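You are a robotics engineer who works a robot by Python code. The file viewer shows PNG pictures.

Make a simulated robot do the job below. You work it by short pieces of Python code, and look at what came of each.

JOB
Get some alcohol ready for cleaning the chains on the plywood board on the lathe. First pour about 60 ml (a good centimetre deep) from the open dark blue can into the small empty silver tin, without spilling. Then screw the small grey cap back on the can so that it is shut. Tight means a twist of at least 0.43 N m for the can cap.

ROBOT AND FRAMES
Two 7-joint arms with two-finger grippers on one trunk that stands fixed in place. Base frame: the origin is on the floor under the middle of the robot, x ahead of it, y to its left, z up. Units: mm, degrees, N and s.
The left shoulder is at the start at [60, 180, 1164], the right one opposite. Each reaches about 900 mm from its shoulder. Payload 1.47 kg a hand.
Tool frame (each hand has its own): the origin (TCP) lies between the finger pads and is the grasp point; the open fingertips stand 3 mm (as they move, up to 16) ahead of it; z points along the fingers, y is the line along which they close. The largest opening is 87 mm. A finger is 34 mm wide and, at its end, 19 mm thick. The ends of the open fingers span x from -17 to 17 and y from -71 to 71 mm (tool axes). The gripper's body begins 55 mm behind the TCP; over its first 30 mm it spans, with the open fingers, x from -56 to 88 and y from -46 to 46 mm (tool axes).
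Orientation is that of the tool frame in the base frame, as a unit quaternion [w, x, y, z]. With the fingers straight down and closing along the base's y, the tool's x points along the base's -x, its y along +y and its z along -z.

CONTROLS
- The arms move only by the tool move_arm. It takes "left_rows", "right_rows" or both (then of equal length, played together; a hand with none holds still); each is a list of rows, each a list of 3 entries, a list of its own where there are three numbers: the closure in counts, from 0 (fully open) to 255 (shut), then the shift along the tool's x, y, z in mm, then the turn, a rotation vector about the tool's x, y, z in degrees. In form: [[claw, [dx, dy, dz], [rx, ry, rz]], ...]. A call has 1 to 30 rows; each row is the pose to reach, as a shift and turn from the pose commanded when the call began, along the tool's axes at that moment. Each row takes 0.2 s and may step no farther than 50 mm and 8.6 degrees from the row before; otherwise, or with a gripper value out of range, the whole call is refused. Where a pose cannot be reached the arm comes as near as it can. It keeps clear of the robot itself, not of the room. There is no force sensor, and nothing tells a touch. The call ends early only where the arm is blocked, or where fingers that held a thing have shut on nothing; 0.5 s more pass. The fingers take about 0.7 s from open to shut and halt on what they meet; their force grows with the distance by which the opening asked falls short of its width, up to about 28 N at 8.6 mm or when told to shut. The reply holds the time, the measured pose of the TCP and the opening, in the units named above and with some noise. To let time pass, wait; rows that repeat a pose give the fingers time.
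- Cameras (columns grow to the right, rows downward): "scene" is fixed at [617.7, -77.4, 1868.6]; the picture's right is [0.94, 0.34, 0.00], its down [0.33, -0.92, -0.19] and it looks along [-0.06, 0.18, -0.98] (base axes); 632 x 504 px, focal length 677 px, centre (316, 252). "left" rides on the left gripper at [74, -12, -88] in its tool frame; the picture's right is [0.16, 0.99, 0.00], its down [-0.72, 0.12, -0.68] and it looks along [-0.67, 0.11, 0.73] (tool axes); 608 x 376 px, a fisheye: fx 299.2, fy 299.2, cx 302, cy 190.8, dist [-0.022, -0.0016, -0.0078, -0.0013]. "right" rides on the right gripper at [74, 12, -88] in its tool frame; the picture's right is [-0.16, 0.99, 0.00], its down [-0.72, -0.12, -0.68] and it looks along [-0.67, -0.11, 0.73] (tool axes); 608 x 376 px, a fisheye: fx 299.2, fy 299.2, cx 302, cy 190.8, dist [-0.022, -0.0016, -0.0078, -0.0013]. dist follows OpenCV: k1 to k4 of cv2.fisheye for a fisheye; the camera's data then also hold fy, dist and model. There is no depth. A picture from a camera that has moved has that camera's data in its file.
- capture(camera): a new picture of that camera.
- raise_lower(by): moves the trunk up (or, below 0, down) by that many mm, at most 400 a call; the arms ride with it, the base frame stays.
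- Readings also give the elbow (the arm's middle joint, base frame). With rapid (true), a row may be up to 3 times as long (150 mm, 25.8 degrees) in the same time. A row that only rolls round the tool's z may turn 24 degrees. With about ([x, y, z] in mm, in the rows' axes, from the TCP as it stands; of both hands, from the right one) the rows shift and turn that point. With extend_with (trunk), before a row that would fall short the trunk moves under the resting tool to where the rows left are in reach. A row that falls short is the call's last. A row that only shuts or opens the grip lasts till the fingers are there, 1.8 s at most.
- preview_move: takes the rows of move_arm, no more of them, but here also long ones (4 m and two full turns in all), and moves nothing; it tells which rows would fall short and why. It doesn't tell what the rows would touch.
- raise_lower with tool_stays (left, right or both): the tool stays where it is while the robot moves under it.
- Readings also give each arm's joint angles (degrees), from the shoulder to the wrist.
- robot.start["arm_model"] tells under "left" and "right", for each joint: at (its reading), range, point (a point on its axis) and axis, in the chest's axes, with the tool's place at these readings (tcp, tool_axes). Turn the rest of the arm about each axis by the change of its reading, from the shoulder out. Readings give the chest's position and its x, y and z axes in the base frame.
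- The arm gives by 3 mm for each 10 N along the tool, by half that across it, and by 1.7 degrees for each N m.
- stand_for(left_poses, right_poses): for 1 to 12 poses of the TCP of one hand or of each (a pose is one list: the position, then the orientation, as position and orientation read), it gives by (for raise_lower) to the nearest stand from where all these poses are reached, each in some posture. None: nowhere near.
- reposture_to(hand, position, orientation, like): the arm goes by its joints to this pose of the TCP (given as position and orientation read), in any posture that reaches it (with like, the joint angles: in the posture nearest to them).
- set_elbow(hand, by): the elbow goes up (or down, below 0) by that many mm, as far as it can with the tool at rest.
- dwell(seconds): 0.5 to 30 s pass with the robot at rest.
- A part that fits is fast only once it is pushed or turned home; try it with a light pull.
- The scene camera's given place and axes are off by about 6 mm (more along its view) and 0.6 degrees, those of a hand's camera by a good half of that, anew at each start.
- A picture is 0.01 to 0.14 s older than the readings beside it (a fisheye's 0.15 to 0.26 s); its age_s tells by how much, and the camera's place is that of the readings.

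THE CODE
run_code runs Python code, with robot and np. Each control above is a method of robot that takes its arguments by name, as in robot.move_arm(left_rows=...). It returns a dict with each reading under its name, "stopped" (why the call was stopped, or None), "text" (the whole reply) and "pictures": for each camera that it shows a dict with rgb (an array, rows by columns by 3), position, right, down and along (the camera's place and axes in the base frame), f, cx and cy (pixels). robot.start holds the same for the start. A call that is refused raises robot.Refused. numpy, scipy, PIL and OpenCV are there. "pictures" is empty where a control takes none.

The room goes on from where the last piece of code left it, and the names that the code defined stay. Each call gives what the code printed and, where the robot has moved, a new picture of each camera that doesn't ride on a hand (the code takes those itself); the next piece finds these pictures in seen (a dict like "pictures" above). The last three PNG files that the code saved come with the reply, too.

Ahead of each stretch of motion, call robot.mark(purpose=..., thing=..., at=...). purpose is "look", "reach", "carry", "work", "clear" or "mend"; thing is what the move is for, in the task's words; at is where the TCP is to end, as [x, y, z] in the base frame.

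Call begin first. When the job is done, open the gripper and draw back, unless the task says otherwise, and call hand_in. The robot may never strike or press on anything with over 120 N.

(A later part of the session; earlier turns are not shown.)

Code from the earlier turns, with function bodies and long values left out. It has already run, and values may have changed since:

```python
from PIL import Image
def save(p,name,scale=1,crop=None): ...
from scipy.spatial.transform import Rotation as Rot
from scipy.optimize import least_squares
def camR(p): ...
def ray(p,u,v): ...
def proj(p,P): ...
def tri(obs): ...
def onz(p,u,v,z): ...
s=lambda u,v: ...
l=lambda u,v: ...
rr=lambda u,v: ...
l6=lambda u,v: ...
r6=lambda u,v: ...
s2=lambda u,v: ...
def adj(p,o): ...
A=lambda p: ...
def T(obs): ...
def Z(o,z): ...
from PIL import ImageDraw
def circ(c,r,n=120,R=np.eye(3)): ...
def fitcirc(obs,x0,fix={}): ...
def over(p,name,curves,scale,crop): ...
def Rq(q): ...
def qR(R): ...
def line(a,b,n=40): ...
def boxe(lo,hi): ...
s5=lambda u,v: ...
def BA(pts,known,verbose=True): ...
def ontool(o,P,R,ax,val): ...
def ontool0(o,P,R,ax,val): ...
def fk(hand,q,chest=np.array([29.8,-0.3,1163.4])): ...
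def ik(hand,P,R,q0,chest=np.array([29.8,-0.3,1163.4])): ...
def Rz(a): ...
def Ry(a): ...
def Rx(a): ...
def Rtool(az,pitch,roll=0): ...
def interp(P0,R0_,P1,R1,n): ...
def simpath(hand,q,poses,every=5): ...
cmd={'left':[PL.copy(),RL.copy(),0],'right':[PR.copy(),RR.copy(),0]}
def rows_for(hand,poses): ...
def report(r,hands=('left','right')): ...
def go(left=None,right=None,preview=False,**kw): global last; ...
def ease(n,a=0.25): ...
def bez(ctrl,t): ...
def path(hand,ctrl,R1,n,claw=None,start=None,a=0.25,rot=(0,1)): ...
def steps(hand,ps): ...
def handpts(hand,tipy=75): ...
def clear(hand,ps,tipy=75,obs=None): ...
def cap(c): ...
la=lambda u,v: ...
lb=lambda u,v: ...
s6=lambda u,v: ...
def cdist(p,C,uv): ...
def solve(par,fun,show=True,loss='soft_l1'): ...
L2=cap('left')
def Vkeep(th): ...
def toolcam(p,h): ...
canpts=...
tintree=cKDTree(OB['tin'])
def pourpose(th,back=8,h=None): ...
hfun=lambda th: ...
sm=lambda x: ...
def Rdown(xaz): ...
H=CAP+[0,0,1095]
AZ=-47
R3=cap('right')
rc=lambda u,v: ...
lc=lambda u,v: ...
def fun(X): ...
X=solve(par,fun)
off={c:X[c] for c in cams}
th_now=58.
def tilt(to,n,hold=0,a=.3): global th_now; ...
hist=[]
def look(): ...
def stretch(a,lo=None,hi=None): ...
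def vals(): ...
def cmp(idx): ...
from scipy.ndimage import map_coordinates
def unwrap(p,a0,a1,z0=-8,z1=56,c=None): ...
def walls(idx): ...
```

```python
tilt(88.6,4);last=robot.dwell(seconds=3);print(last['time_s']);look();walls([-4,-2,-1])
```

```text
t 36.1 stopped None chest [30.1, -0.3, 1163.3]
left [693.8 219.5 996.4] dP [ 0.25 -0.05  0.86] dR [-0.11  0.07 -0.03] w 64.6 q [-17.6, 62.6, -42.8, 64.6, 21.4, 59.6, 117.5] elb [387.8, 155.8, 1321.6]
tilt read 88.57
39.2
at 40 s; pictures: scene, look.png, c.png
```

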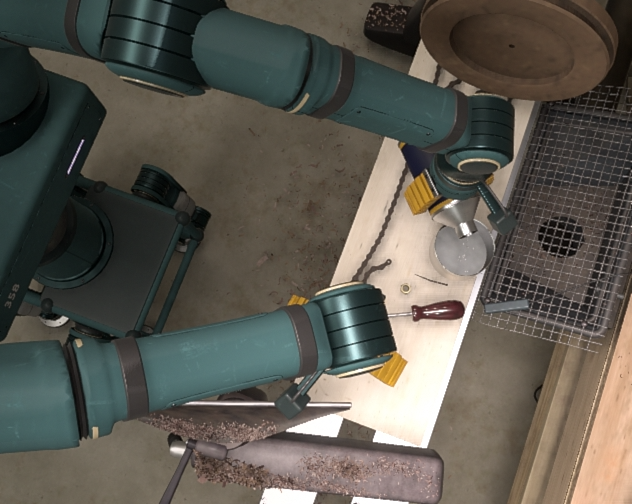

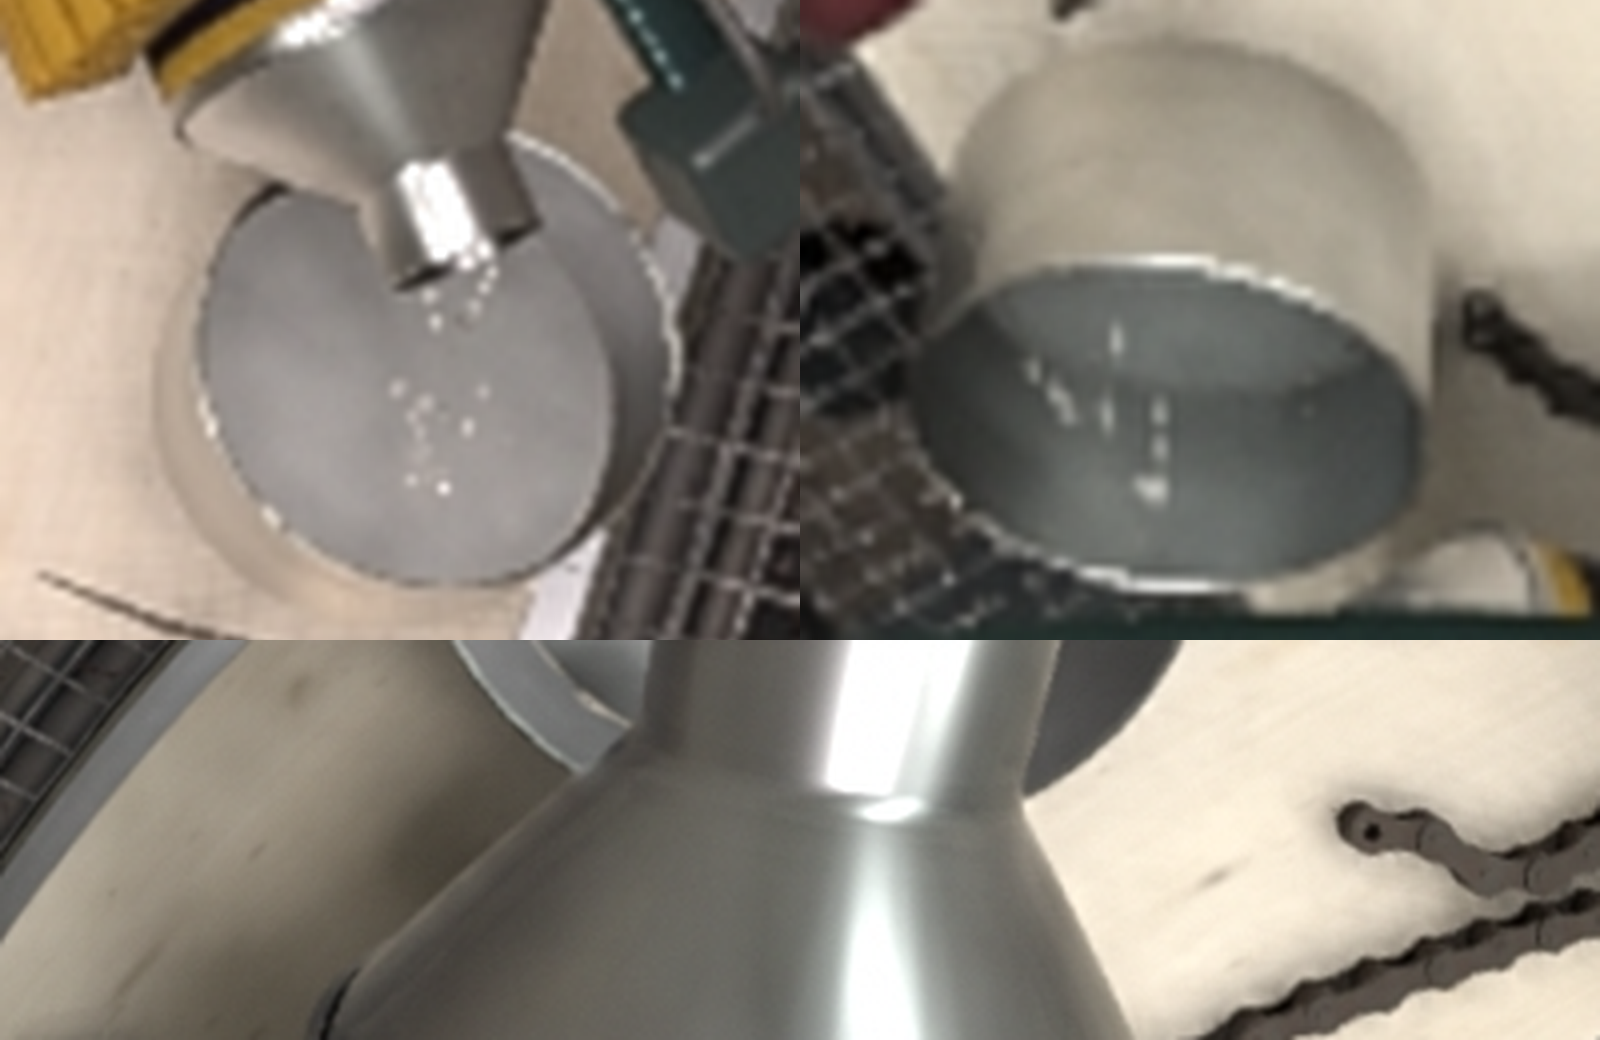

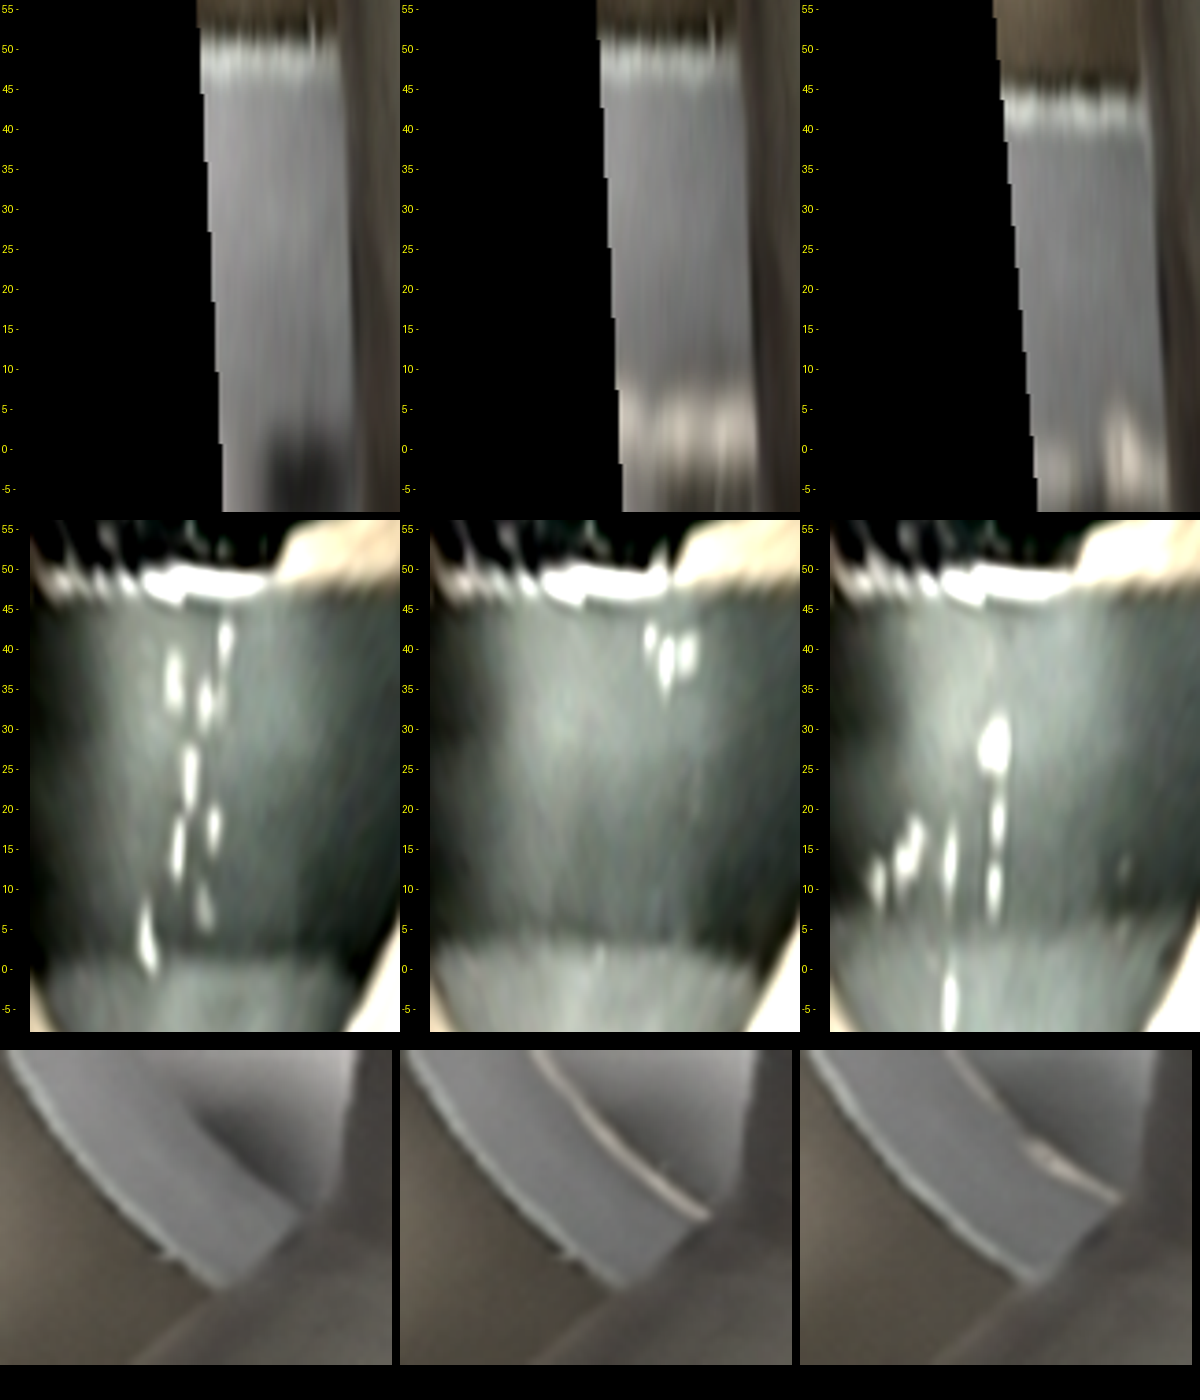

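```python
tilt(84.5,3);last=robot.dwell(seconds=1.5);print(last['time_s']);look()
def avg(c,n):
    ps=[cap(c) for i in range(n)];p=dict(ps[-1]);p['all']=[q['rgb'] for q in ps];p['rgb']=np.mean(p['all'],0).round().astype(np.uint8);p['mean']=np.mean(p['all'],0);return p
hist.append((th_now,avg('left',4),avg('scene',4),avg('right',8)))
walls([4,-2,-1])
```

```text
t 40.9 stopped None chest [29.9, -0.2, 1163.4]
left [692.4 219.1 994.8] dP [-0.59 -1.05  0.99] dR [-0.13 -0.07 -0.08] w 65.3 q [-16.7, 60.4, -40.8, 68.1, 23.5, 55.4, 114.7] elb [385.2, 166.9, 1334.3]
tilt read 84.36
42.5
at 43 s; pictures: scene, look.png, c.png
```

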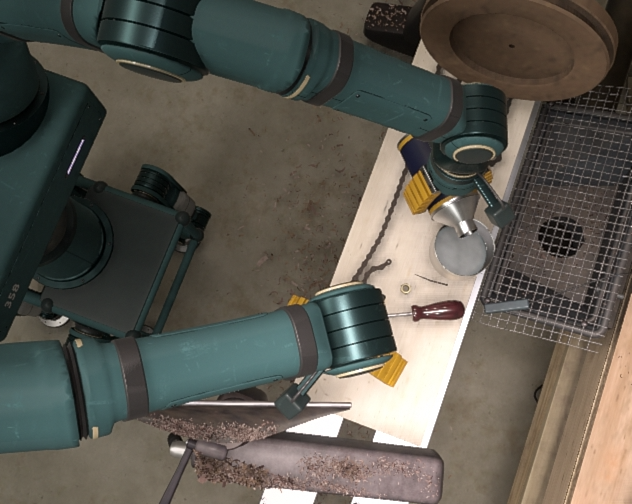

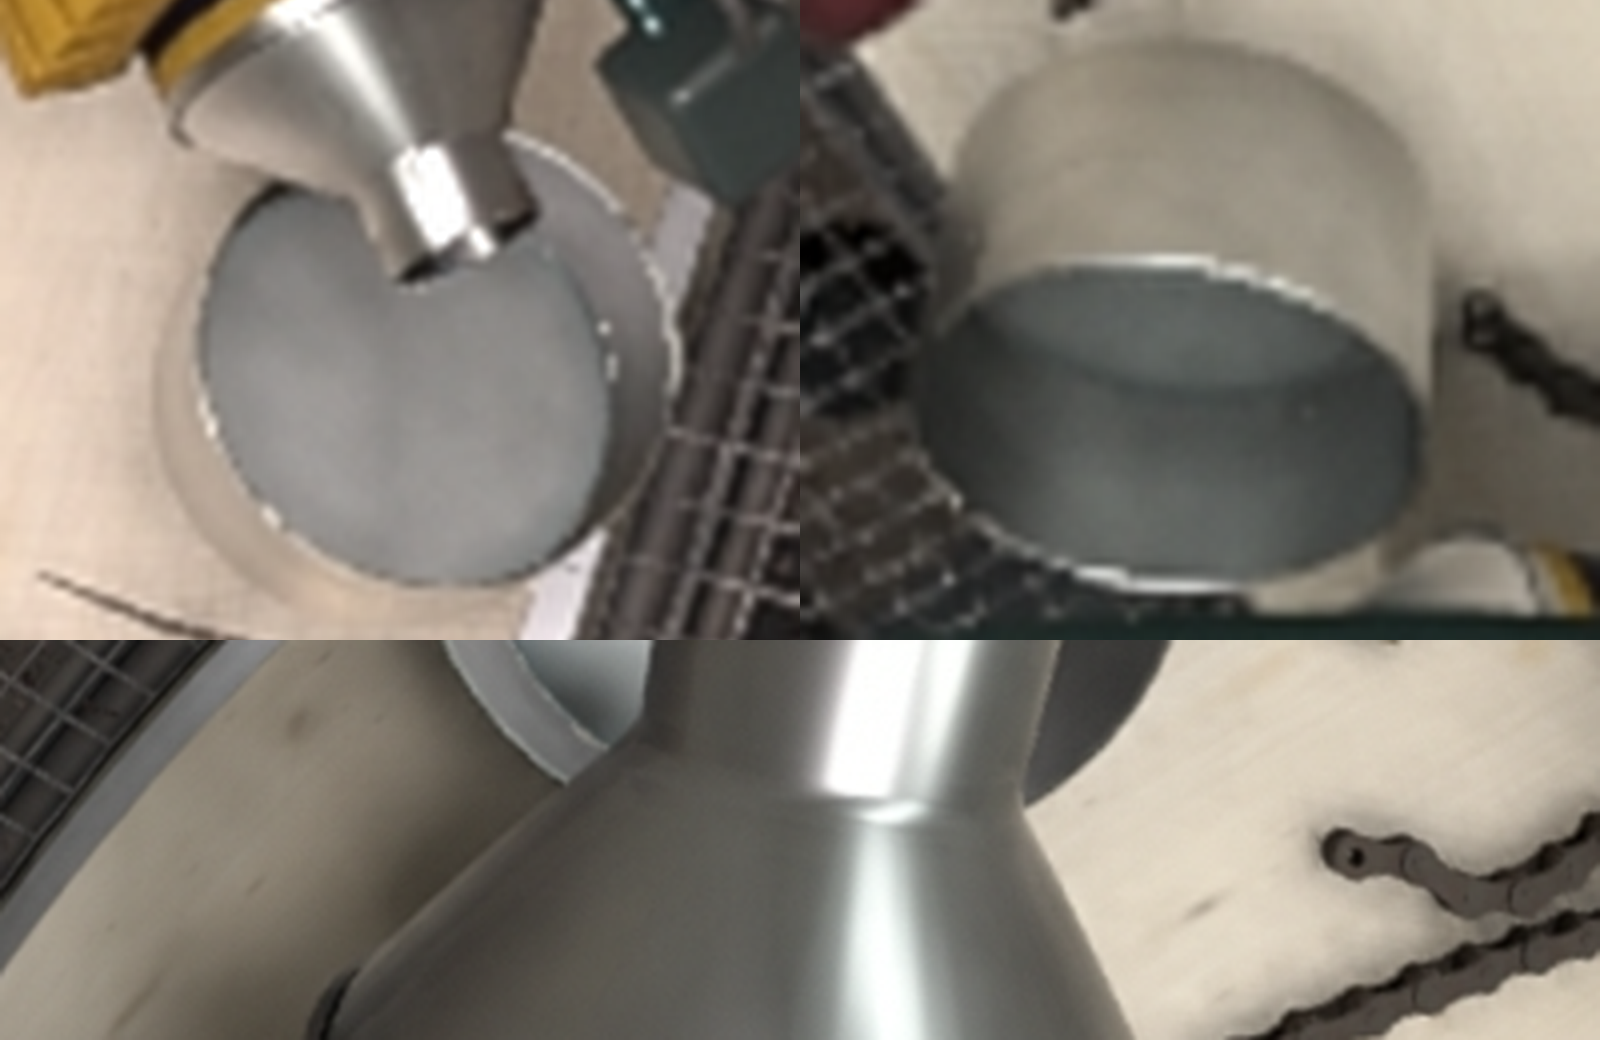

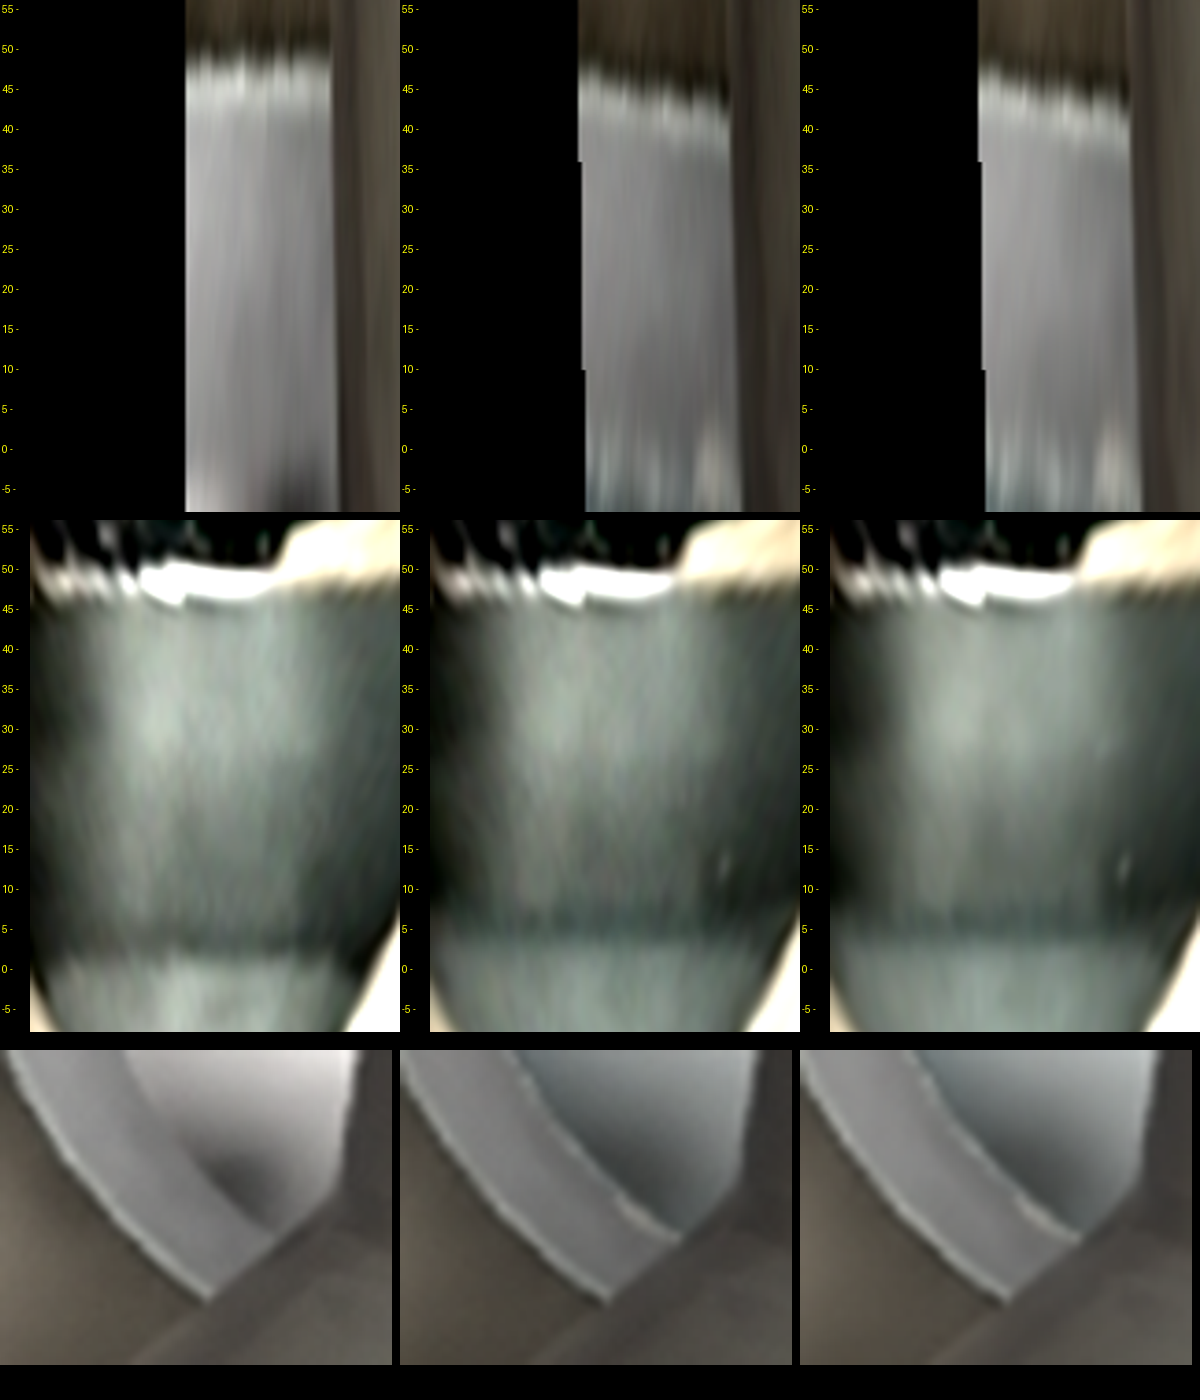

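```python
def prof(p,a0=30,a1=95):
    u,zz=unwrap(p,a0,a1);m=u.mean(1);return zz[::-1],m[::-1]
def edge(zz,y,lo,hi):
    from scipy.special import erf
    k=(zz>=lo)&(zz<=hi);z=zz[k];v=y[k]
    so=least_squares(lambda x:x[0]+x[1]*erf((z-x[2])/x[3])+x[4]*(z-x[2])-v,[v.mean(),(v[-1]-v[0])/2,(lo+hi)/2,1.5,0],bounds=([-1e3,-1e3,lo,.3,-1e2],[1e3,1e3,hi,4,1e2]));return so.x
def plot(idx,name='c.png'):
    im=Image.new('RGB',(1400,900),'white');d=ImageDraw.Draw(im)
    for z in range(-8,28): d.line([(z+8)*40,0,(z+8)*40,900],fill=(225,225,225));d.text(((z+8)*40+2,440),str(z),fill='black')
    for j,col in zip(idx,['black','gray','red','blue','green','orange']):
        zz,m=prof(hist[j][3]);lum=m.mean(1);lum=lum/lum[(zz>15)&(zz<20)].mean();ch=m[:,0]/m[:,1:].mean(1);ch=ch/ch[(zz>18)&(zz<26)].mean()
        d.line([((z+8)*40,380-(v-.85)*700) for z,v in zip(zz,lum)],fill=col,width=2);d.line([((z+8)*40,580-(v-1)*2200) for z,v in zip(zz,ch)],fill=col,width=2)
        g=-np.gradient(lum);k=(zz>-3)&(zz<12);z0=zz[k][np.argmax(g[k])];w=np.clip(g,0,None)**2*(abs(zz-z0)<2.1);print(j,col,'floor edge',(w*zz).sum()/w.sum())
    im.save(name)
plot([3,4,7,-1])
o=A(hist[-1][3])['position'];w=np.array([745+41.4*.45,162.5+41.4*.89,908]);v=w-o;i=np.arctan2(np.hypot(*v[:2]),-v[2])
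for n_ in(1.33,1.36):print(np.degrees(i),1-np.tan(np.arcsin(np.sin(i)/n_))/np.tan(i))
```

```text
3 black floor edge 0.8510906936082465
4 gray floor edge 0.8426236746218763
7 red floor edge 2.5672943632893475
-1 blue floor edge 2.9828745393475415
50.86200951364217 0.41579022289605805
50.86200951364217 0.4349943583448148
at 43 s; pictures: c.png
```

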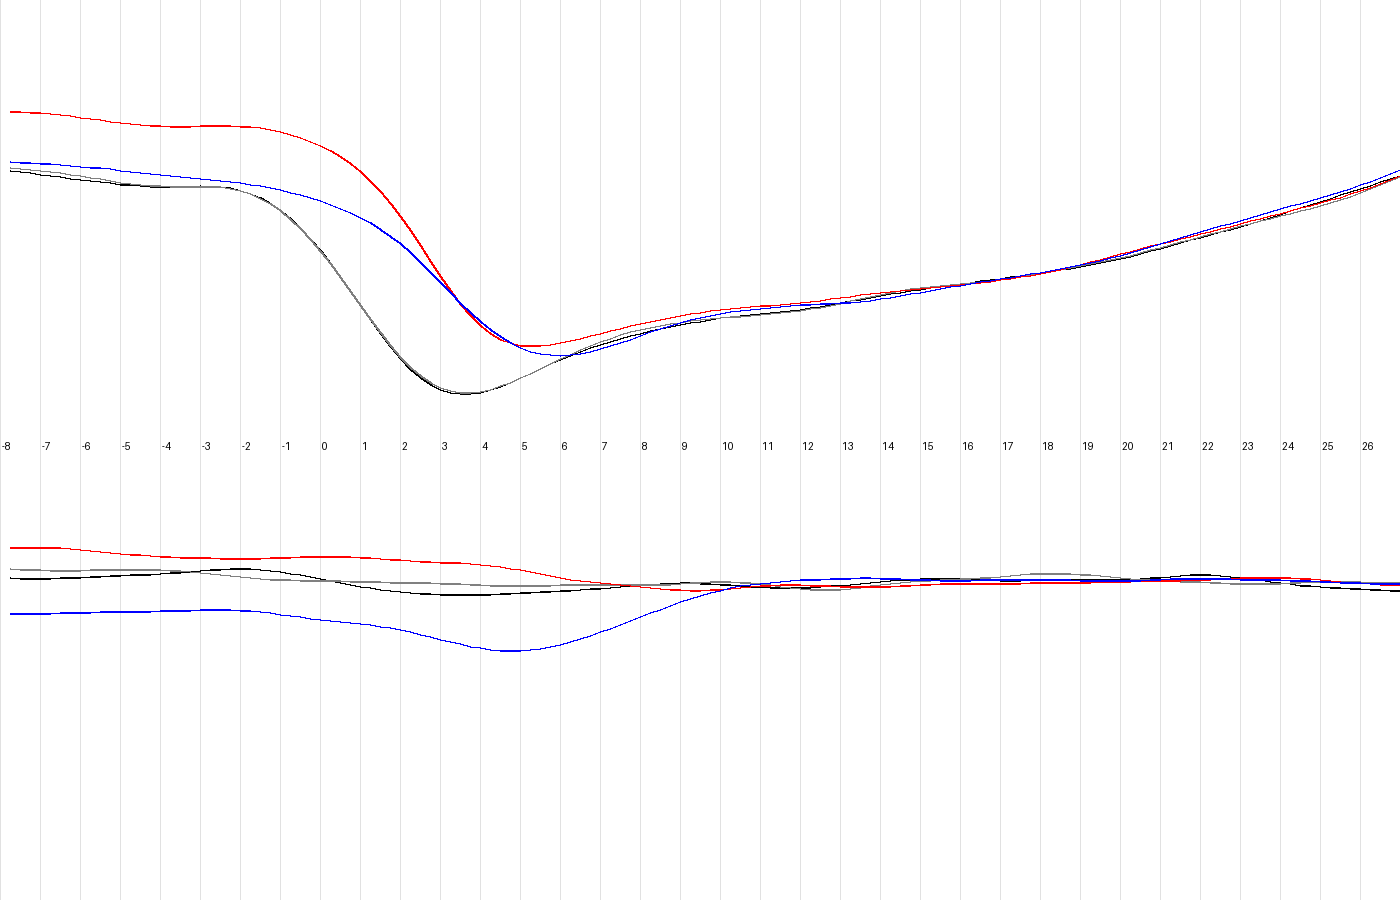

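```python
from scipy.interpolate import interp1d
tt=np.arange(78,96,.5);VK=interp1d(tt,[Vkeep(t) for t in tt])
def simflow(on,k,sched):
    V=V0=float(VK(on));T_,TH=np.array(sched).T;out=[]
    for t in np.arange(T_[0],T_[-1],.02):
        h=max(V-VK(np.interp(t,T_,TH)),0)/8.5;V-=k*h*h*.02;out.append((t,V0-V))
    out=np.array(out);return np.interp([35,42,T_[-1]],*out.T)
sched=[(24,83.5),(25.3,86.5),(35.3,86.5),(36.1,88.6),(40.3,88.6),(40.9,84.5),(44,84.5),(44.8,88.6),(47.8,90.7),(51.8,90.7),(52.8,84)]
for on,k in((83.5,.17),(84.5,.336),(85.2,.65)): print(on,k,simflow(on,k,sched))
ths=list(84.5+4.1*np.array([.2,.55,.85,1]))+list(np.linspace(88.6,90.7,16)[1:])
ps=[pourpose(t) for t in ths]
robot.mark(purpose='work',thing='dark blue can',at=[float(v) for v in ps[-1][0]])
go(left=ps);th_now=90.7
last=robot.dwell(seconds=3.6);print(last['time_s'])
tilt(84.5,4);last=robot.dwell(seconds=1.5);look()
hist.append((th_now,avg('left',4),avg('scene',4),avg('right',8)))
walls([4,-3,-1]);plot([3,4,-3,-1],'p.png')
```

```text
83.5 0.17 [19.8  36.67 62.29]
84.5 0.336 [14.87 33.03 59.49]
85.2 0.65 [10.55 30.63 57.54]
t 46.6 stopped None chest [29.8, -0.3, 1163.4]
left [693.1 217.6 996.8] dP [-0.83 -1.55  0.56] dR [0.12 0.12 0.08] w 65.3 q [-18.0, 63.7, -43.7, 63.0, 20.2, 61.7, 118.8] elb [391.3, 154.6, 1319.4]
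50.3
t 51.6 stopped None chest [29.9, 0.0, 1163.4]
left [693.1 220.1 992.8] dP [ 0.11 -0.05 -1.01] dR [-0.14 -0.06  0.03] w 65.3 q [-16.7, 60.3, -40.8, 68.1, 23.4, 55.4, 114.7] elb [383.2, 167.8, 1334.4]
tilt read 84.35
3 black floor edge 0.8510906936082465
4 gray floor edge 0.8426236746218763
-3 red floor edge 2.9828745393475415
-1 blue floor edge 5.047880148106423
at 53 s; pictures: scene, look.png, c.png, p.png
```

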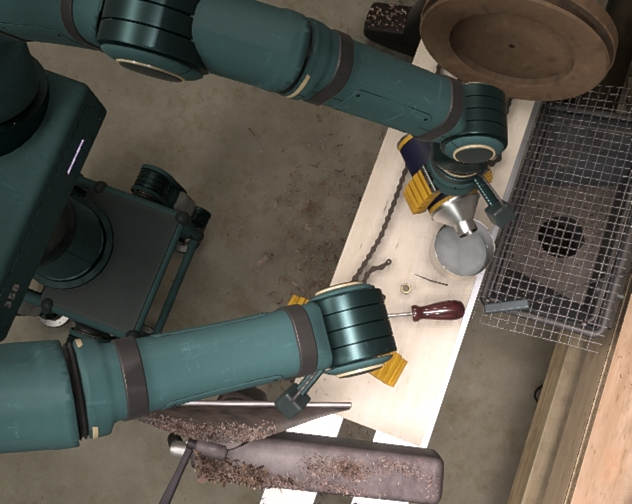

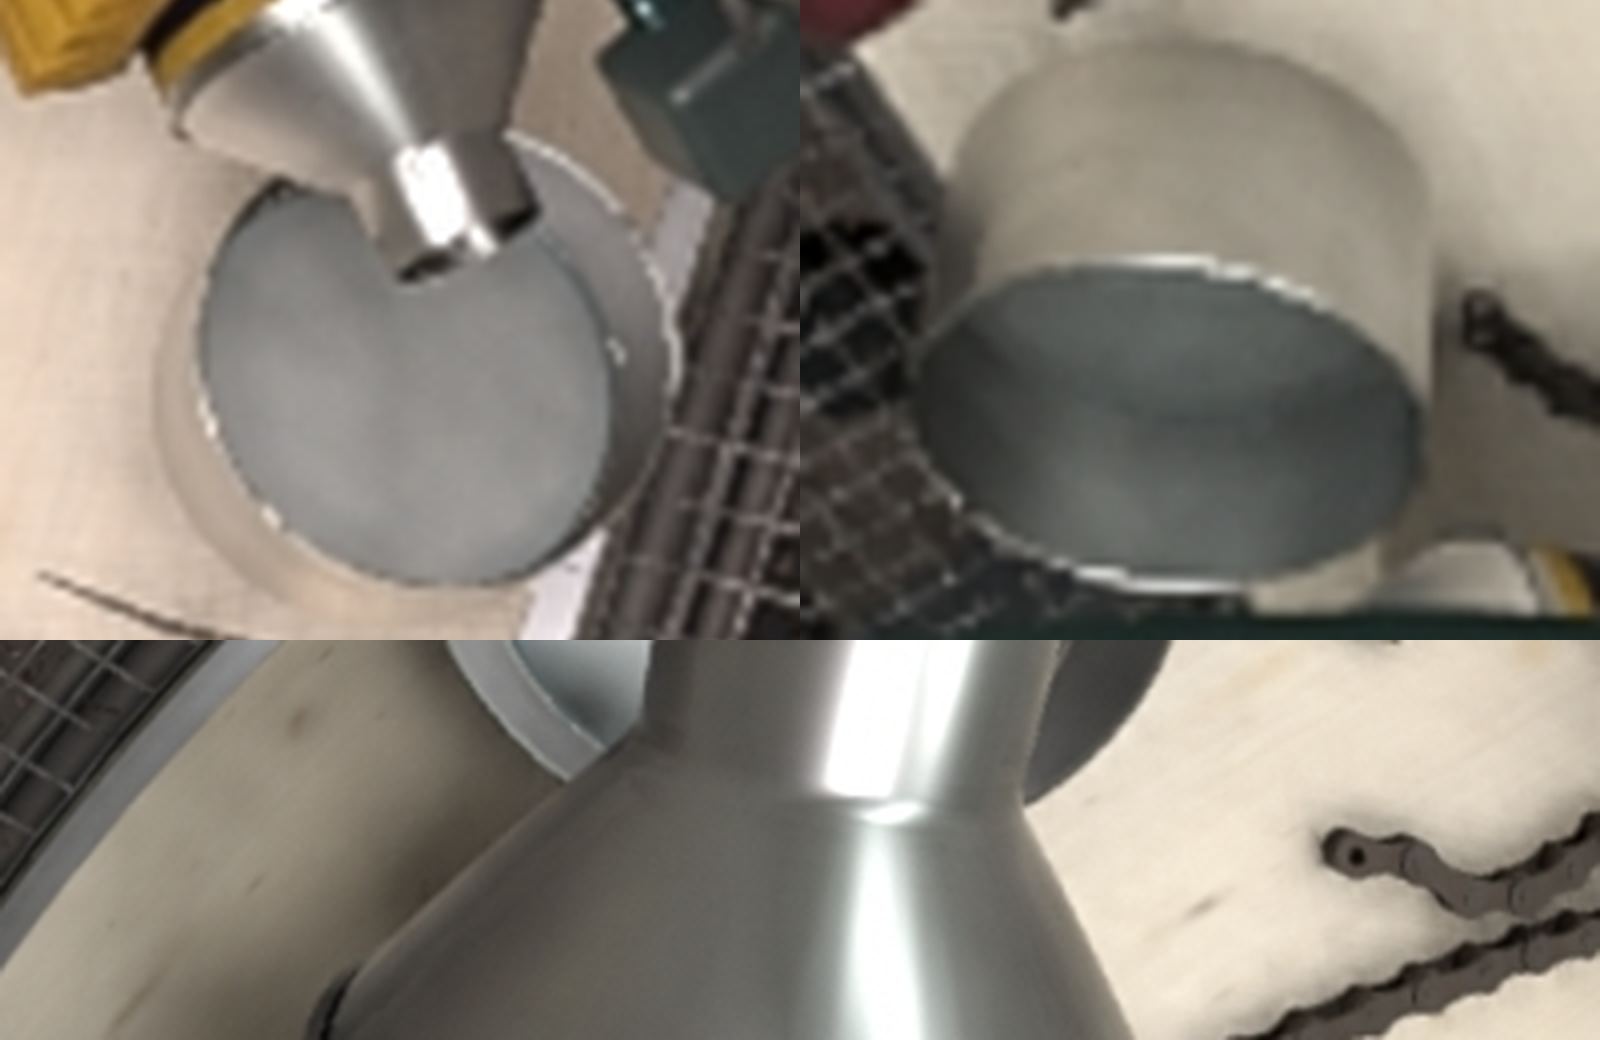

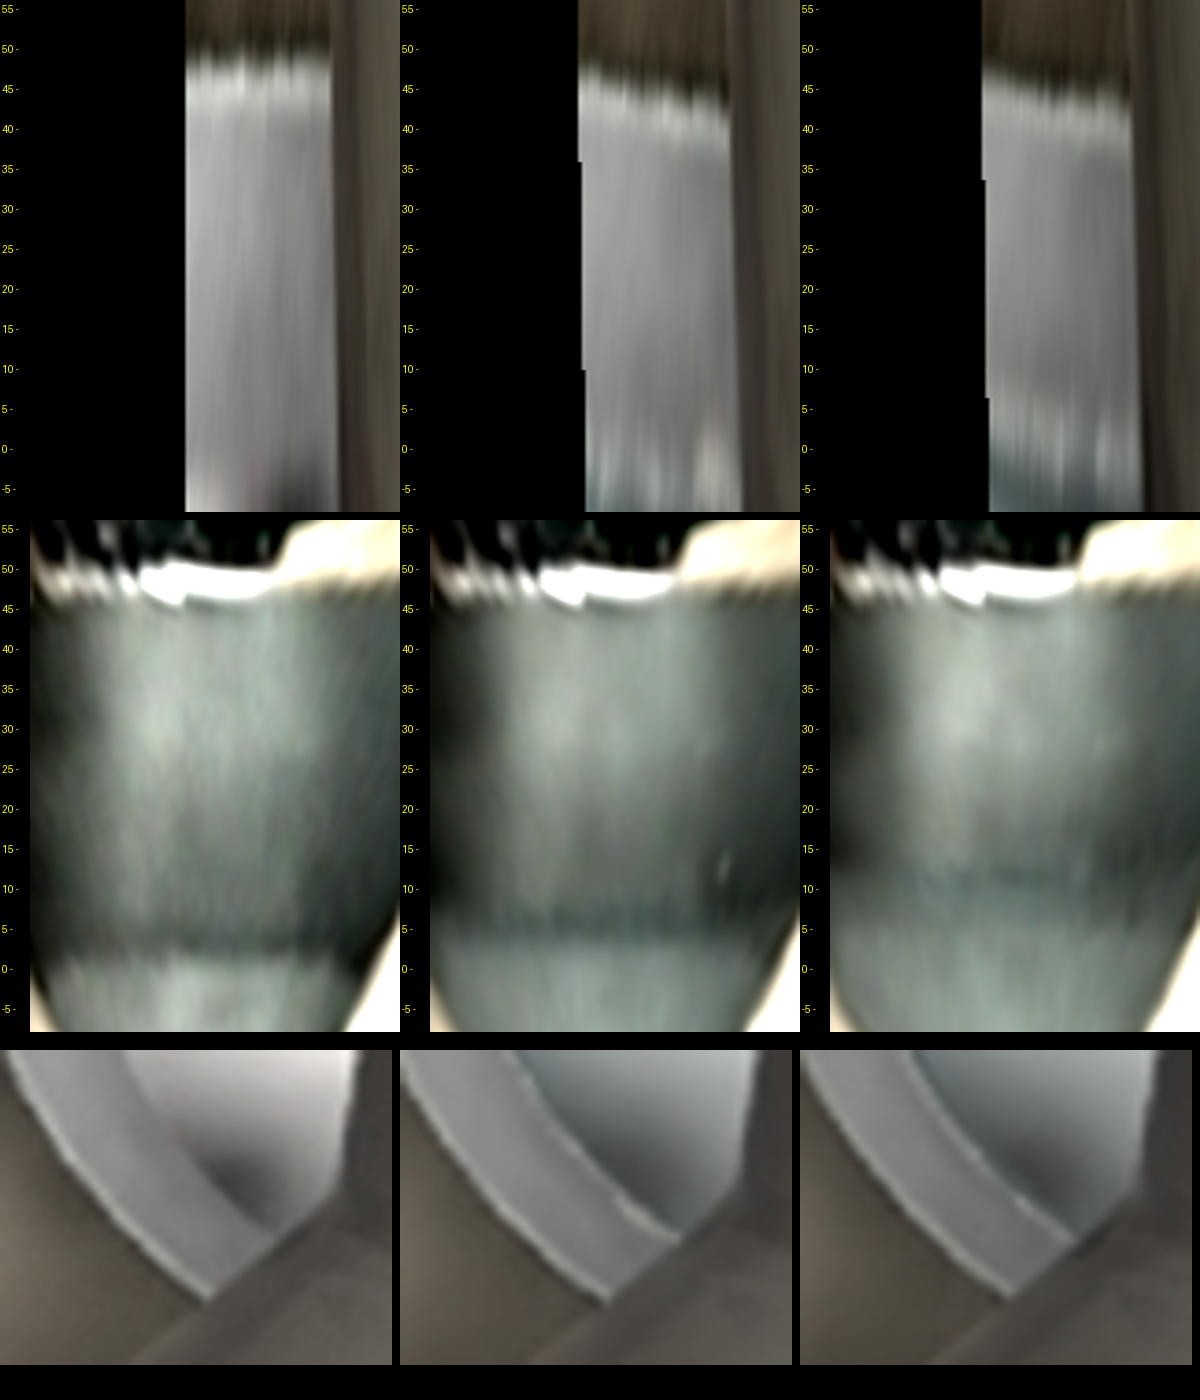

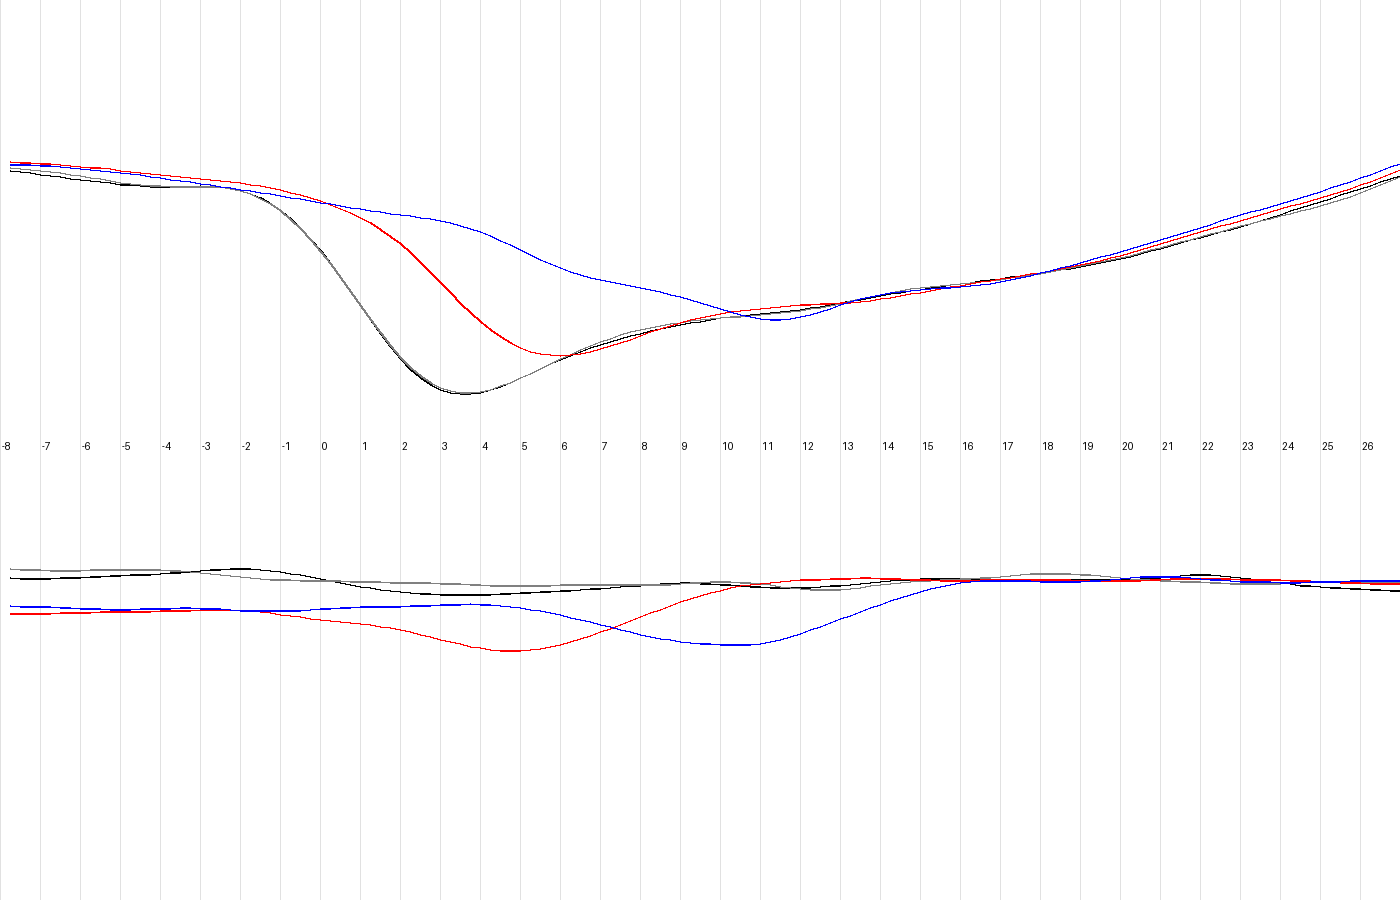

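```python
CP=np.array([h[3]['position'] for h in hist]);TP=np.array([h[3]['rightP'] for h in hist])
print(np.c_[CP,TP]);print(CP.mean(0),CP.std(0),TP.mean(0),TP.std(0),cmd['right'][0],R3['position'])
Rm=Rot.from_matrix([h[3]['rightR'] for h in hist]).mean().as_matrix();print(Rm.T@(CP.mean(0)-TP.mean(0)),np.degrees(Rot.from_matrix(Rm@cmd['right'][1].T).as_rotvec()))
Rc=Rot.from_matrix([camR(h[3]) for h in hist]);print(np.degrees((Rc*Rc.mean().inv()).as_rotvec()).std(0),np.degrees((Rot.from_matrix(camR(R3))*Rc.mean().inv()).as_rotvec()));print(100*(Rm.T@Rc.mean().as_matrix()).T)
print(np.array([h[1]['leftR'].T@(h[1]['position']-h[1]['leftP']) for h in hist]).mean(0))
```

```text
[[ 600.9  -99.3 1182.   628.9  -28.6 1094.1]
 [ 600.9  -99.3 1182.   629.   -28.6 1094.1]
 [ 600.8  -99.3 1182.1  628.8  -28.7 1094.2]
 [ 600.8  -99.3 1182.1  628.9  -28.5 1094.2]
 [ 600.9  -99.2 1182.1  629.   -28.5 1094.1]
 [ 600.9  -99.3 1182.   628.9  -28.6 1094.2]
 [ 600.9  -99.3 1182.   628.9  -28.6 1094.2]
 [ 600.9  -99.3 1182.   628.9  -28.6 1094.2]
 [ 600.9  -99.2 1182.   628.9  -28.5 1094.2]
 [ 600.9  -99.3 1182.   628.9  -28.6 1094.2]
 [ 600.9  -99.3 1182.   628.9  -28.6 1094.2]
 [ 600.9  -99.2 1182.1  628.9  -28.5 1094.2]
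 [ 600.9  -99.2 1182.1  628.9  -28.5 1094.2]]
[ 600.88  -99.27 1182.04] [0.04 0.05 0.05] [ 628.91  -28.57 1094.18] [0.05 0.06 0.04] [ 629.7  -29.8 1095. ] [ 601.   -99.4 1181.7]
[ 74.78  14.76 -87.72] [-0.18 -0.15 -0.23]
[0. 0. 0.] [-0.01  0.03  0.05]
[[-15.69  98.76  -0.03]
 [-72.33 -11.52 -68.08]
 [-67.24 -10.66  73.24]]
[ 74.44 -10.93 -89.48]
at 53 s; pictures: none, as the robot has not moved
```

```python
Rnom={'right':Rm.T@Rc.mean().as_matrix(),'left':L2['leftR'].T@camR(L2)}
def mountcam(h,pos):
    q=dict(R3);q['position']=np.array(pos,float);q['right'],q['down'],q['along']=(Rnom[h]@Rot.from_rotvec(np.radians(off[h][3:])).as_matrix()).T;return q
for h,uv in (('right',[(217,390),(983,290)]),('left',[(163,292),(1000,392)])):
    solve(dict(c=[74,0,-88]),lambda Y:[proj(mountcam(h,Y['c']),[[17,-74.8,-14.5],[17,74.8,-14.5]])-np.array(uv)/2])
CAP=np.array([630.5,-30.5,0])
n=17;ts=ease(n,.22)
pr=[(np.r_[H[:2]+(CAP[:2]-H[:2])*t,1095-135*sm(np.clip(u,0,1)**1.5)],Rdown(260+105*t),85*min(1,u*1.6)) for t,u in zip(ts,np.arange(1,n+1)/n)]
print(steps('right',pr));clear('right',pr[:6],75,['rest']);clear('right',pr[6:],66,['rest'])
Pw=pourpose(58)[0]+[-8,-14,24];Rw=Rtool(AZ,52,180)
pl=path('left',[pourpose(70)[0]+[-3,3,14],Pw],Rw,n,a=.3)
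clear('left',pl,62);print(min(tintree.query(p[0]+canpts@p[1].T)[0].min() for p in pl),min((p[0]+canpts@p[1].T)[:,2].min() for p in pl))
simpath('right',last['right_joint angles'],[p[:2] for p in pr]+[(CAP+[0,0,918],Rdown(365))],9)
go(left=pl,right=pr,preview=True);
```

```text
cost 0.0 n 4
c [ 76.48  15.64 -90.45] +- [0.4 0.4 0.4]
cost 0.9 n 4
c [ 70.25  -9.4  -81.91] +- [0.4 0.4 0.4]
[14.5  7.9]
{'rest': 41} lowest 1077.0
{'rest': 21} lowest 957.0
{'rest': 246, 'tin': 44, 'disc': 14, 'screwdriver': 136} lowest 977.0
11.156238196495664 937.4171779173514
8 [ -3.  53.  23.  77. -41.  66. -96.] 0.0 elbow [ 370. -216. 1353.] wrist [ 630.  -30. 1243.]
17 [   4.   66.   26.   78.  -55.   58. -138.] 0.0 elbow [ 406. -225. 1272.] wrist [ 631.  -31. 1110.]
every row is in reach
at 53 s; pictures: scene
```

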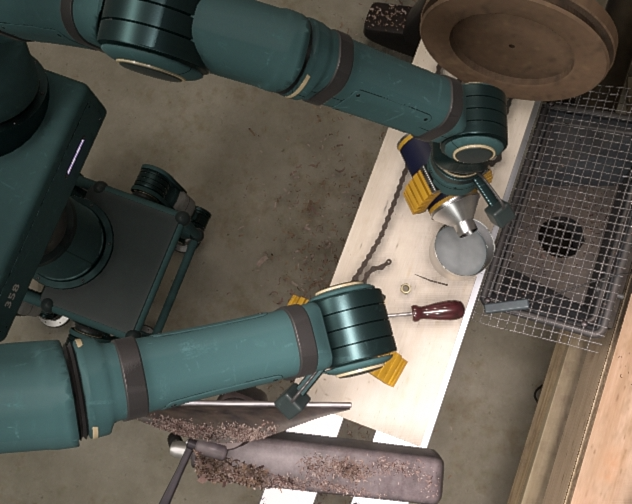

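```python
robot.mark(purpose='reach',thing='small grey cap',at=[float(v) for v in pr[-1][0]])
r=go(left=pl,right=pr)
R4=cap('right');L4=cap('left');S4=cap('scene');save(R4,'r.png',2);save(L4,'l.png',2);save(R4,'r2.png',6,(190,40,420,230))
```

```text
t 56.9 stopped None chest [30.0, -0.3, 1163.3]
left [ 686.8  203.5 1020.8] dP [-0.49 -0.18 -0.65] dR [-0.21  0.03  0.16] w 65.3 q [0.3, 44.2, -15.2, 87.9, 46.1, 33.1, 83.6] elb [338.3, 271.2, 1382.8]
right [629.8 -29.7 959.9] dP [-0.7  0.8 -0.1] dR [-0.01  0.23 -0.3 ] w 59.2 q [2.6, 61.9, 27.0, 78.7, -51.8, 60.6, -138.8] elb [397.1, -224.8, 1297.2]
at 57 s; pictures: scene, r.png, l.png, r2.png
```

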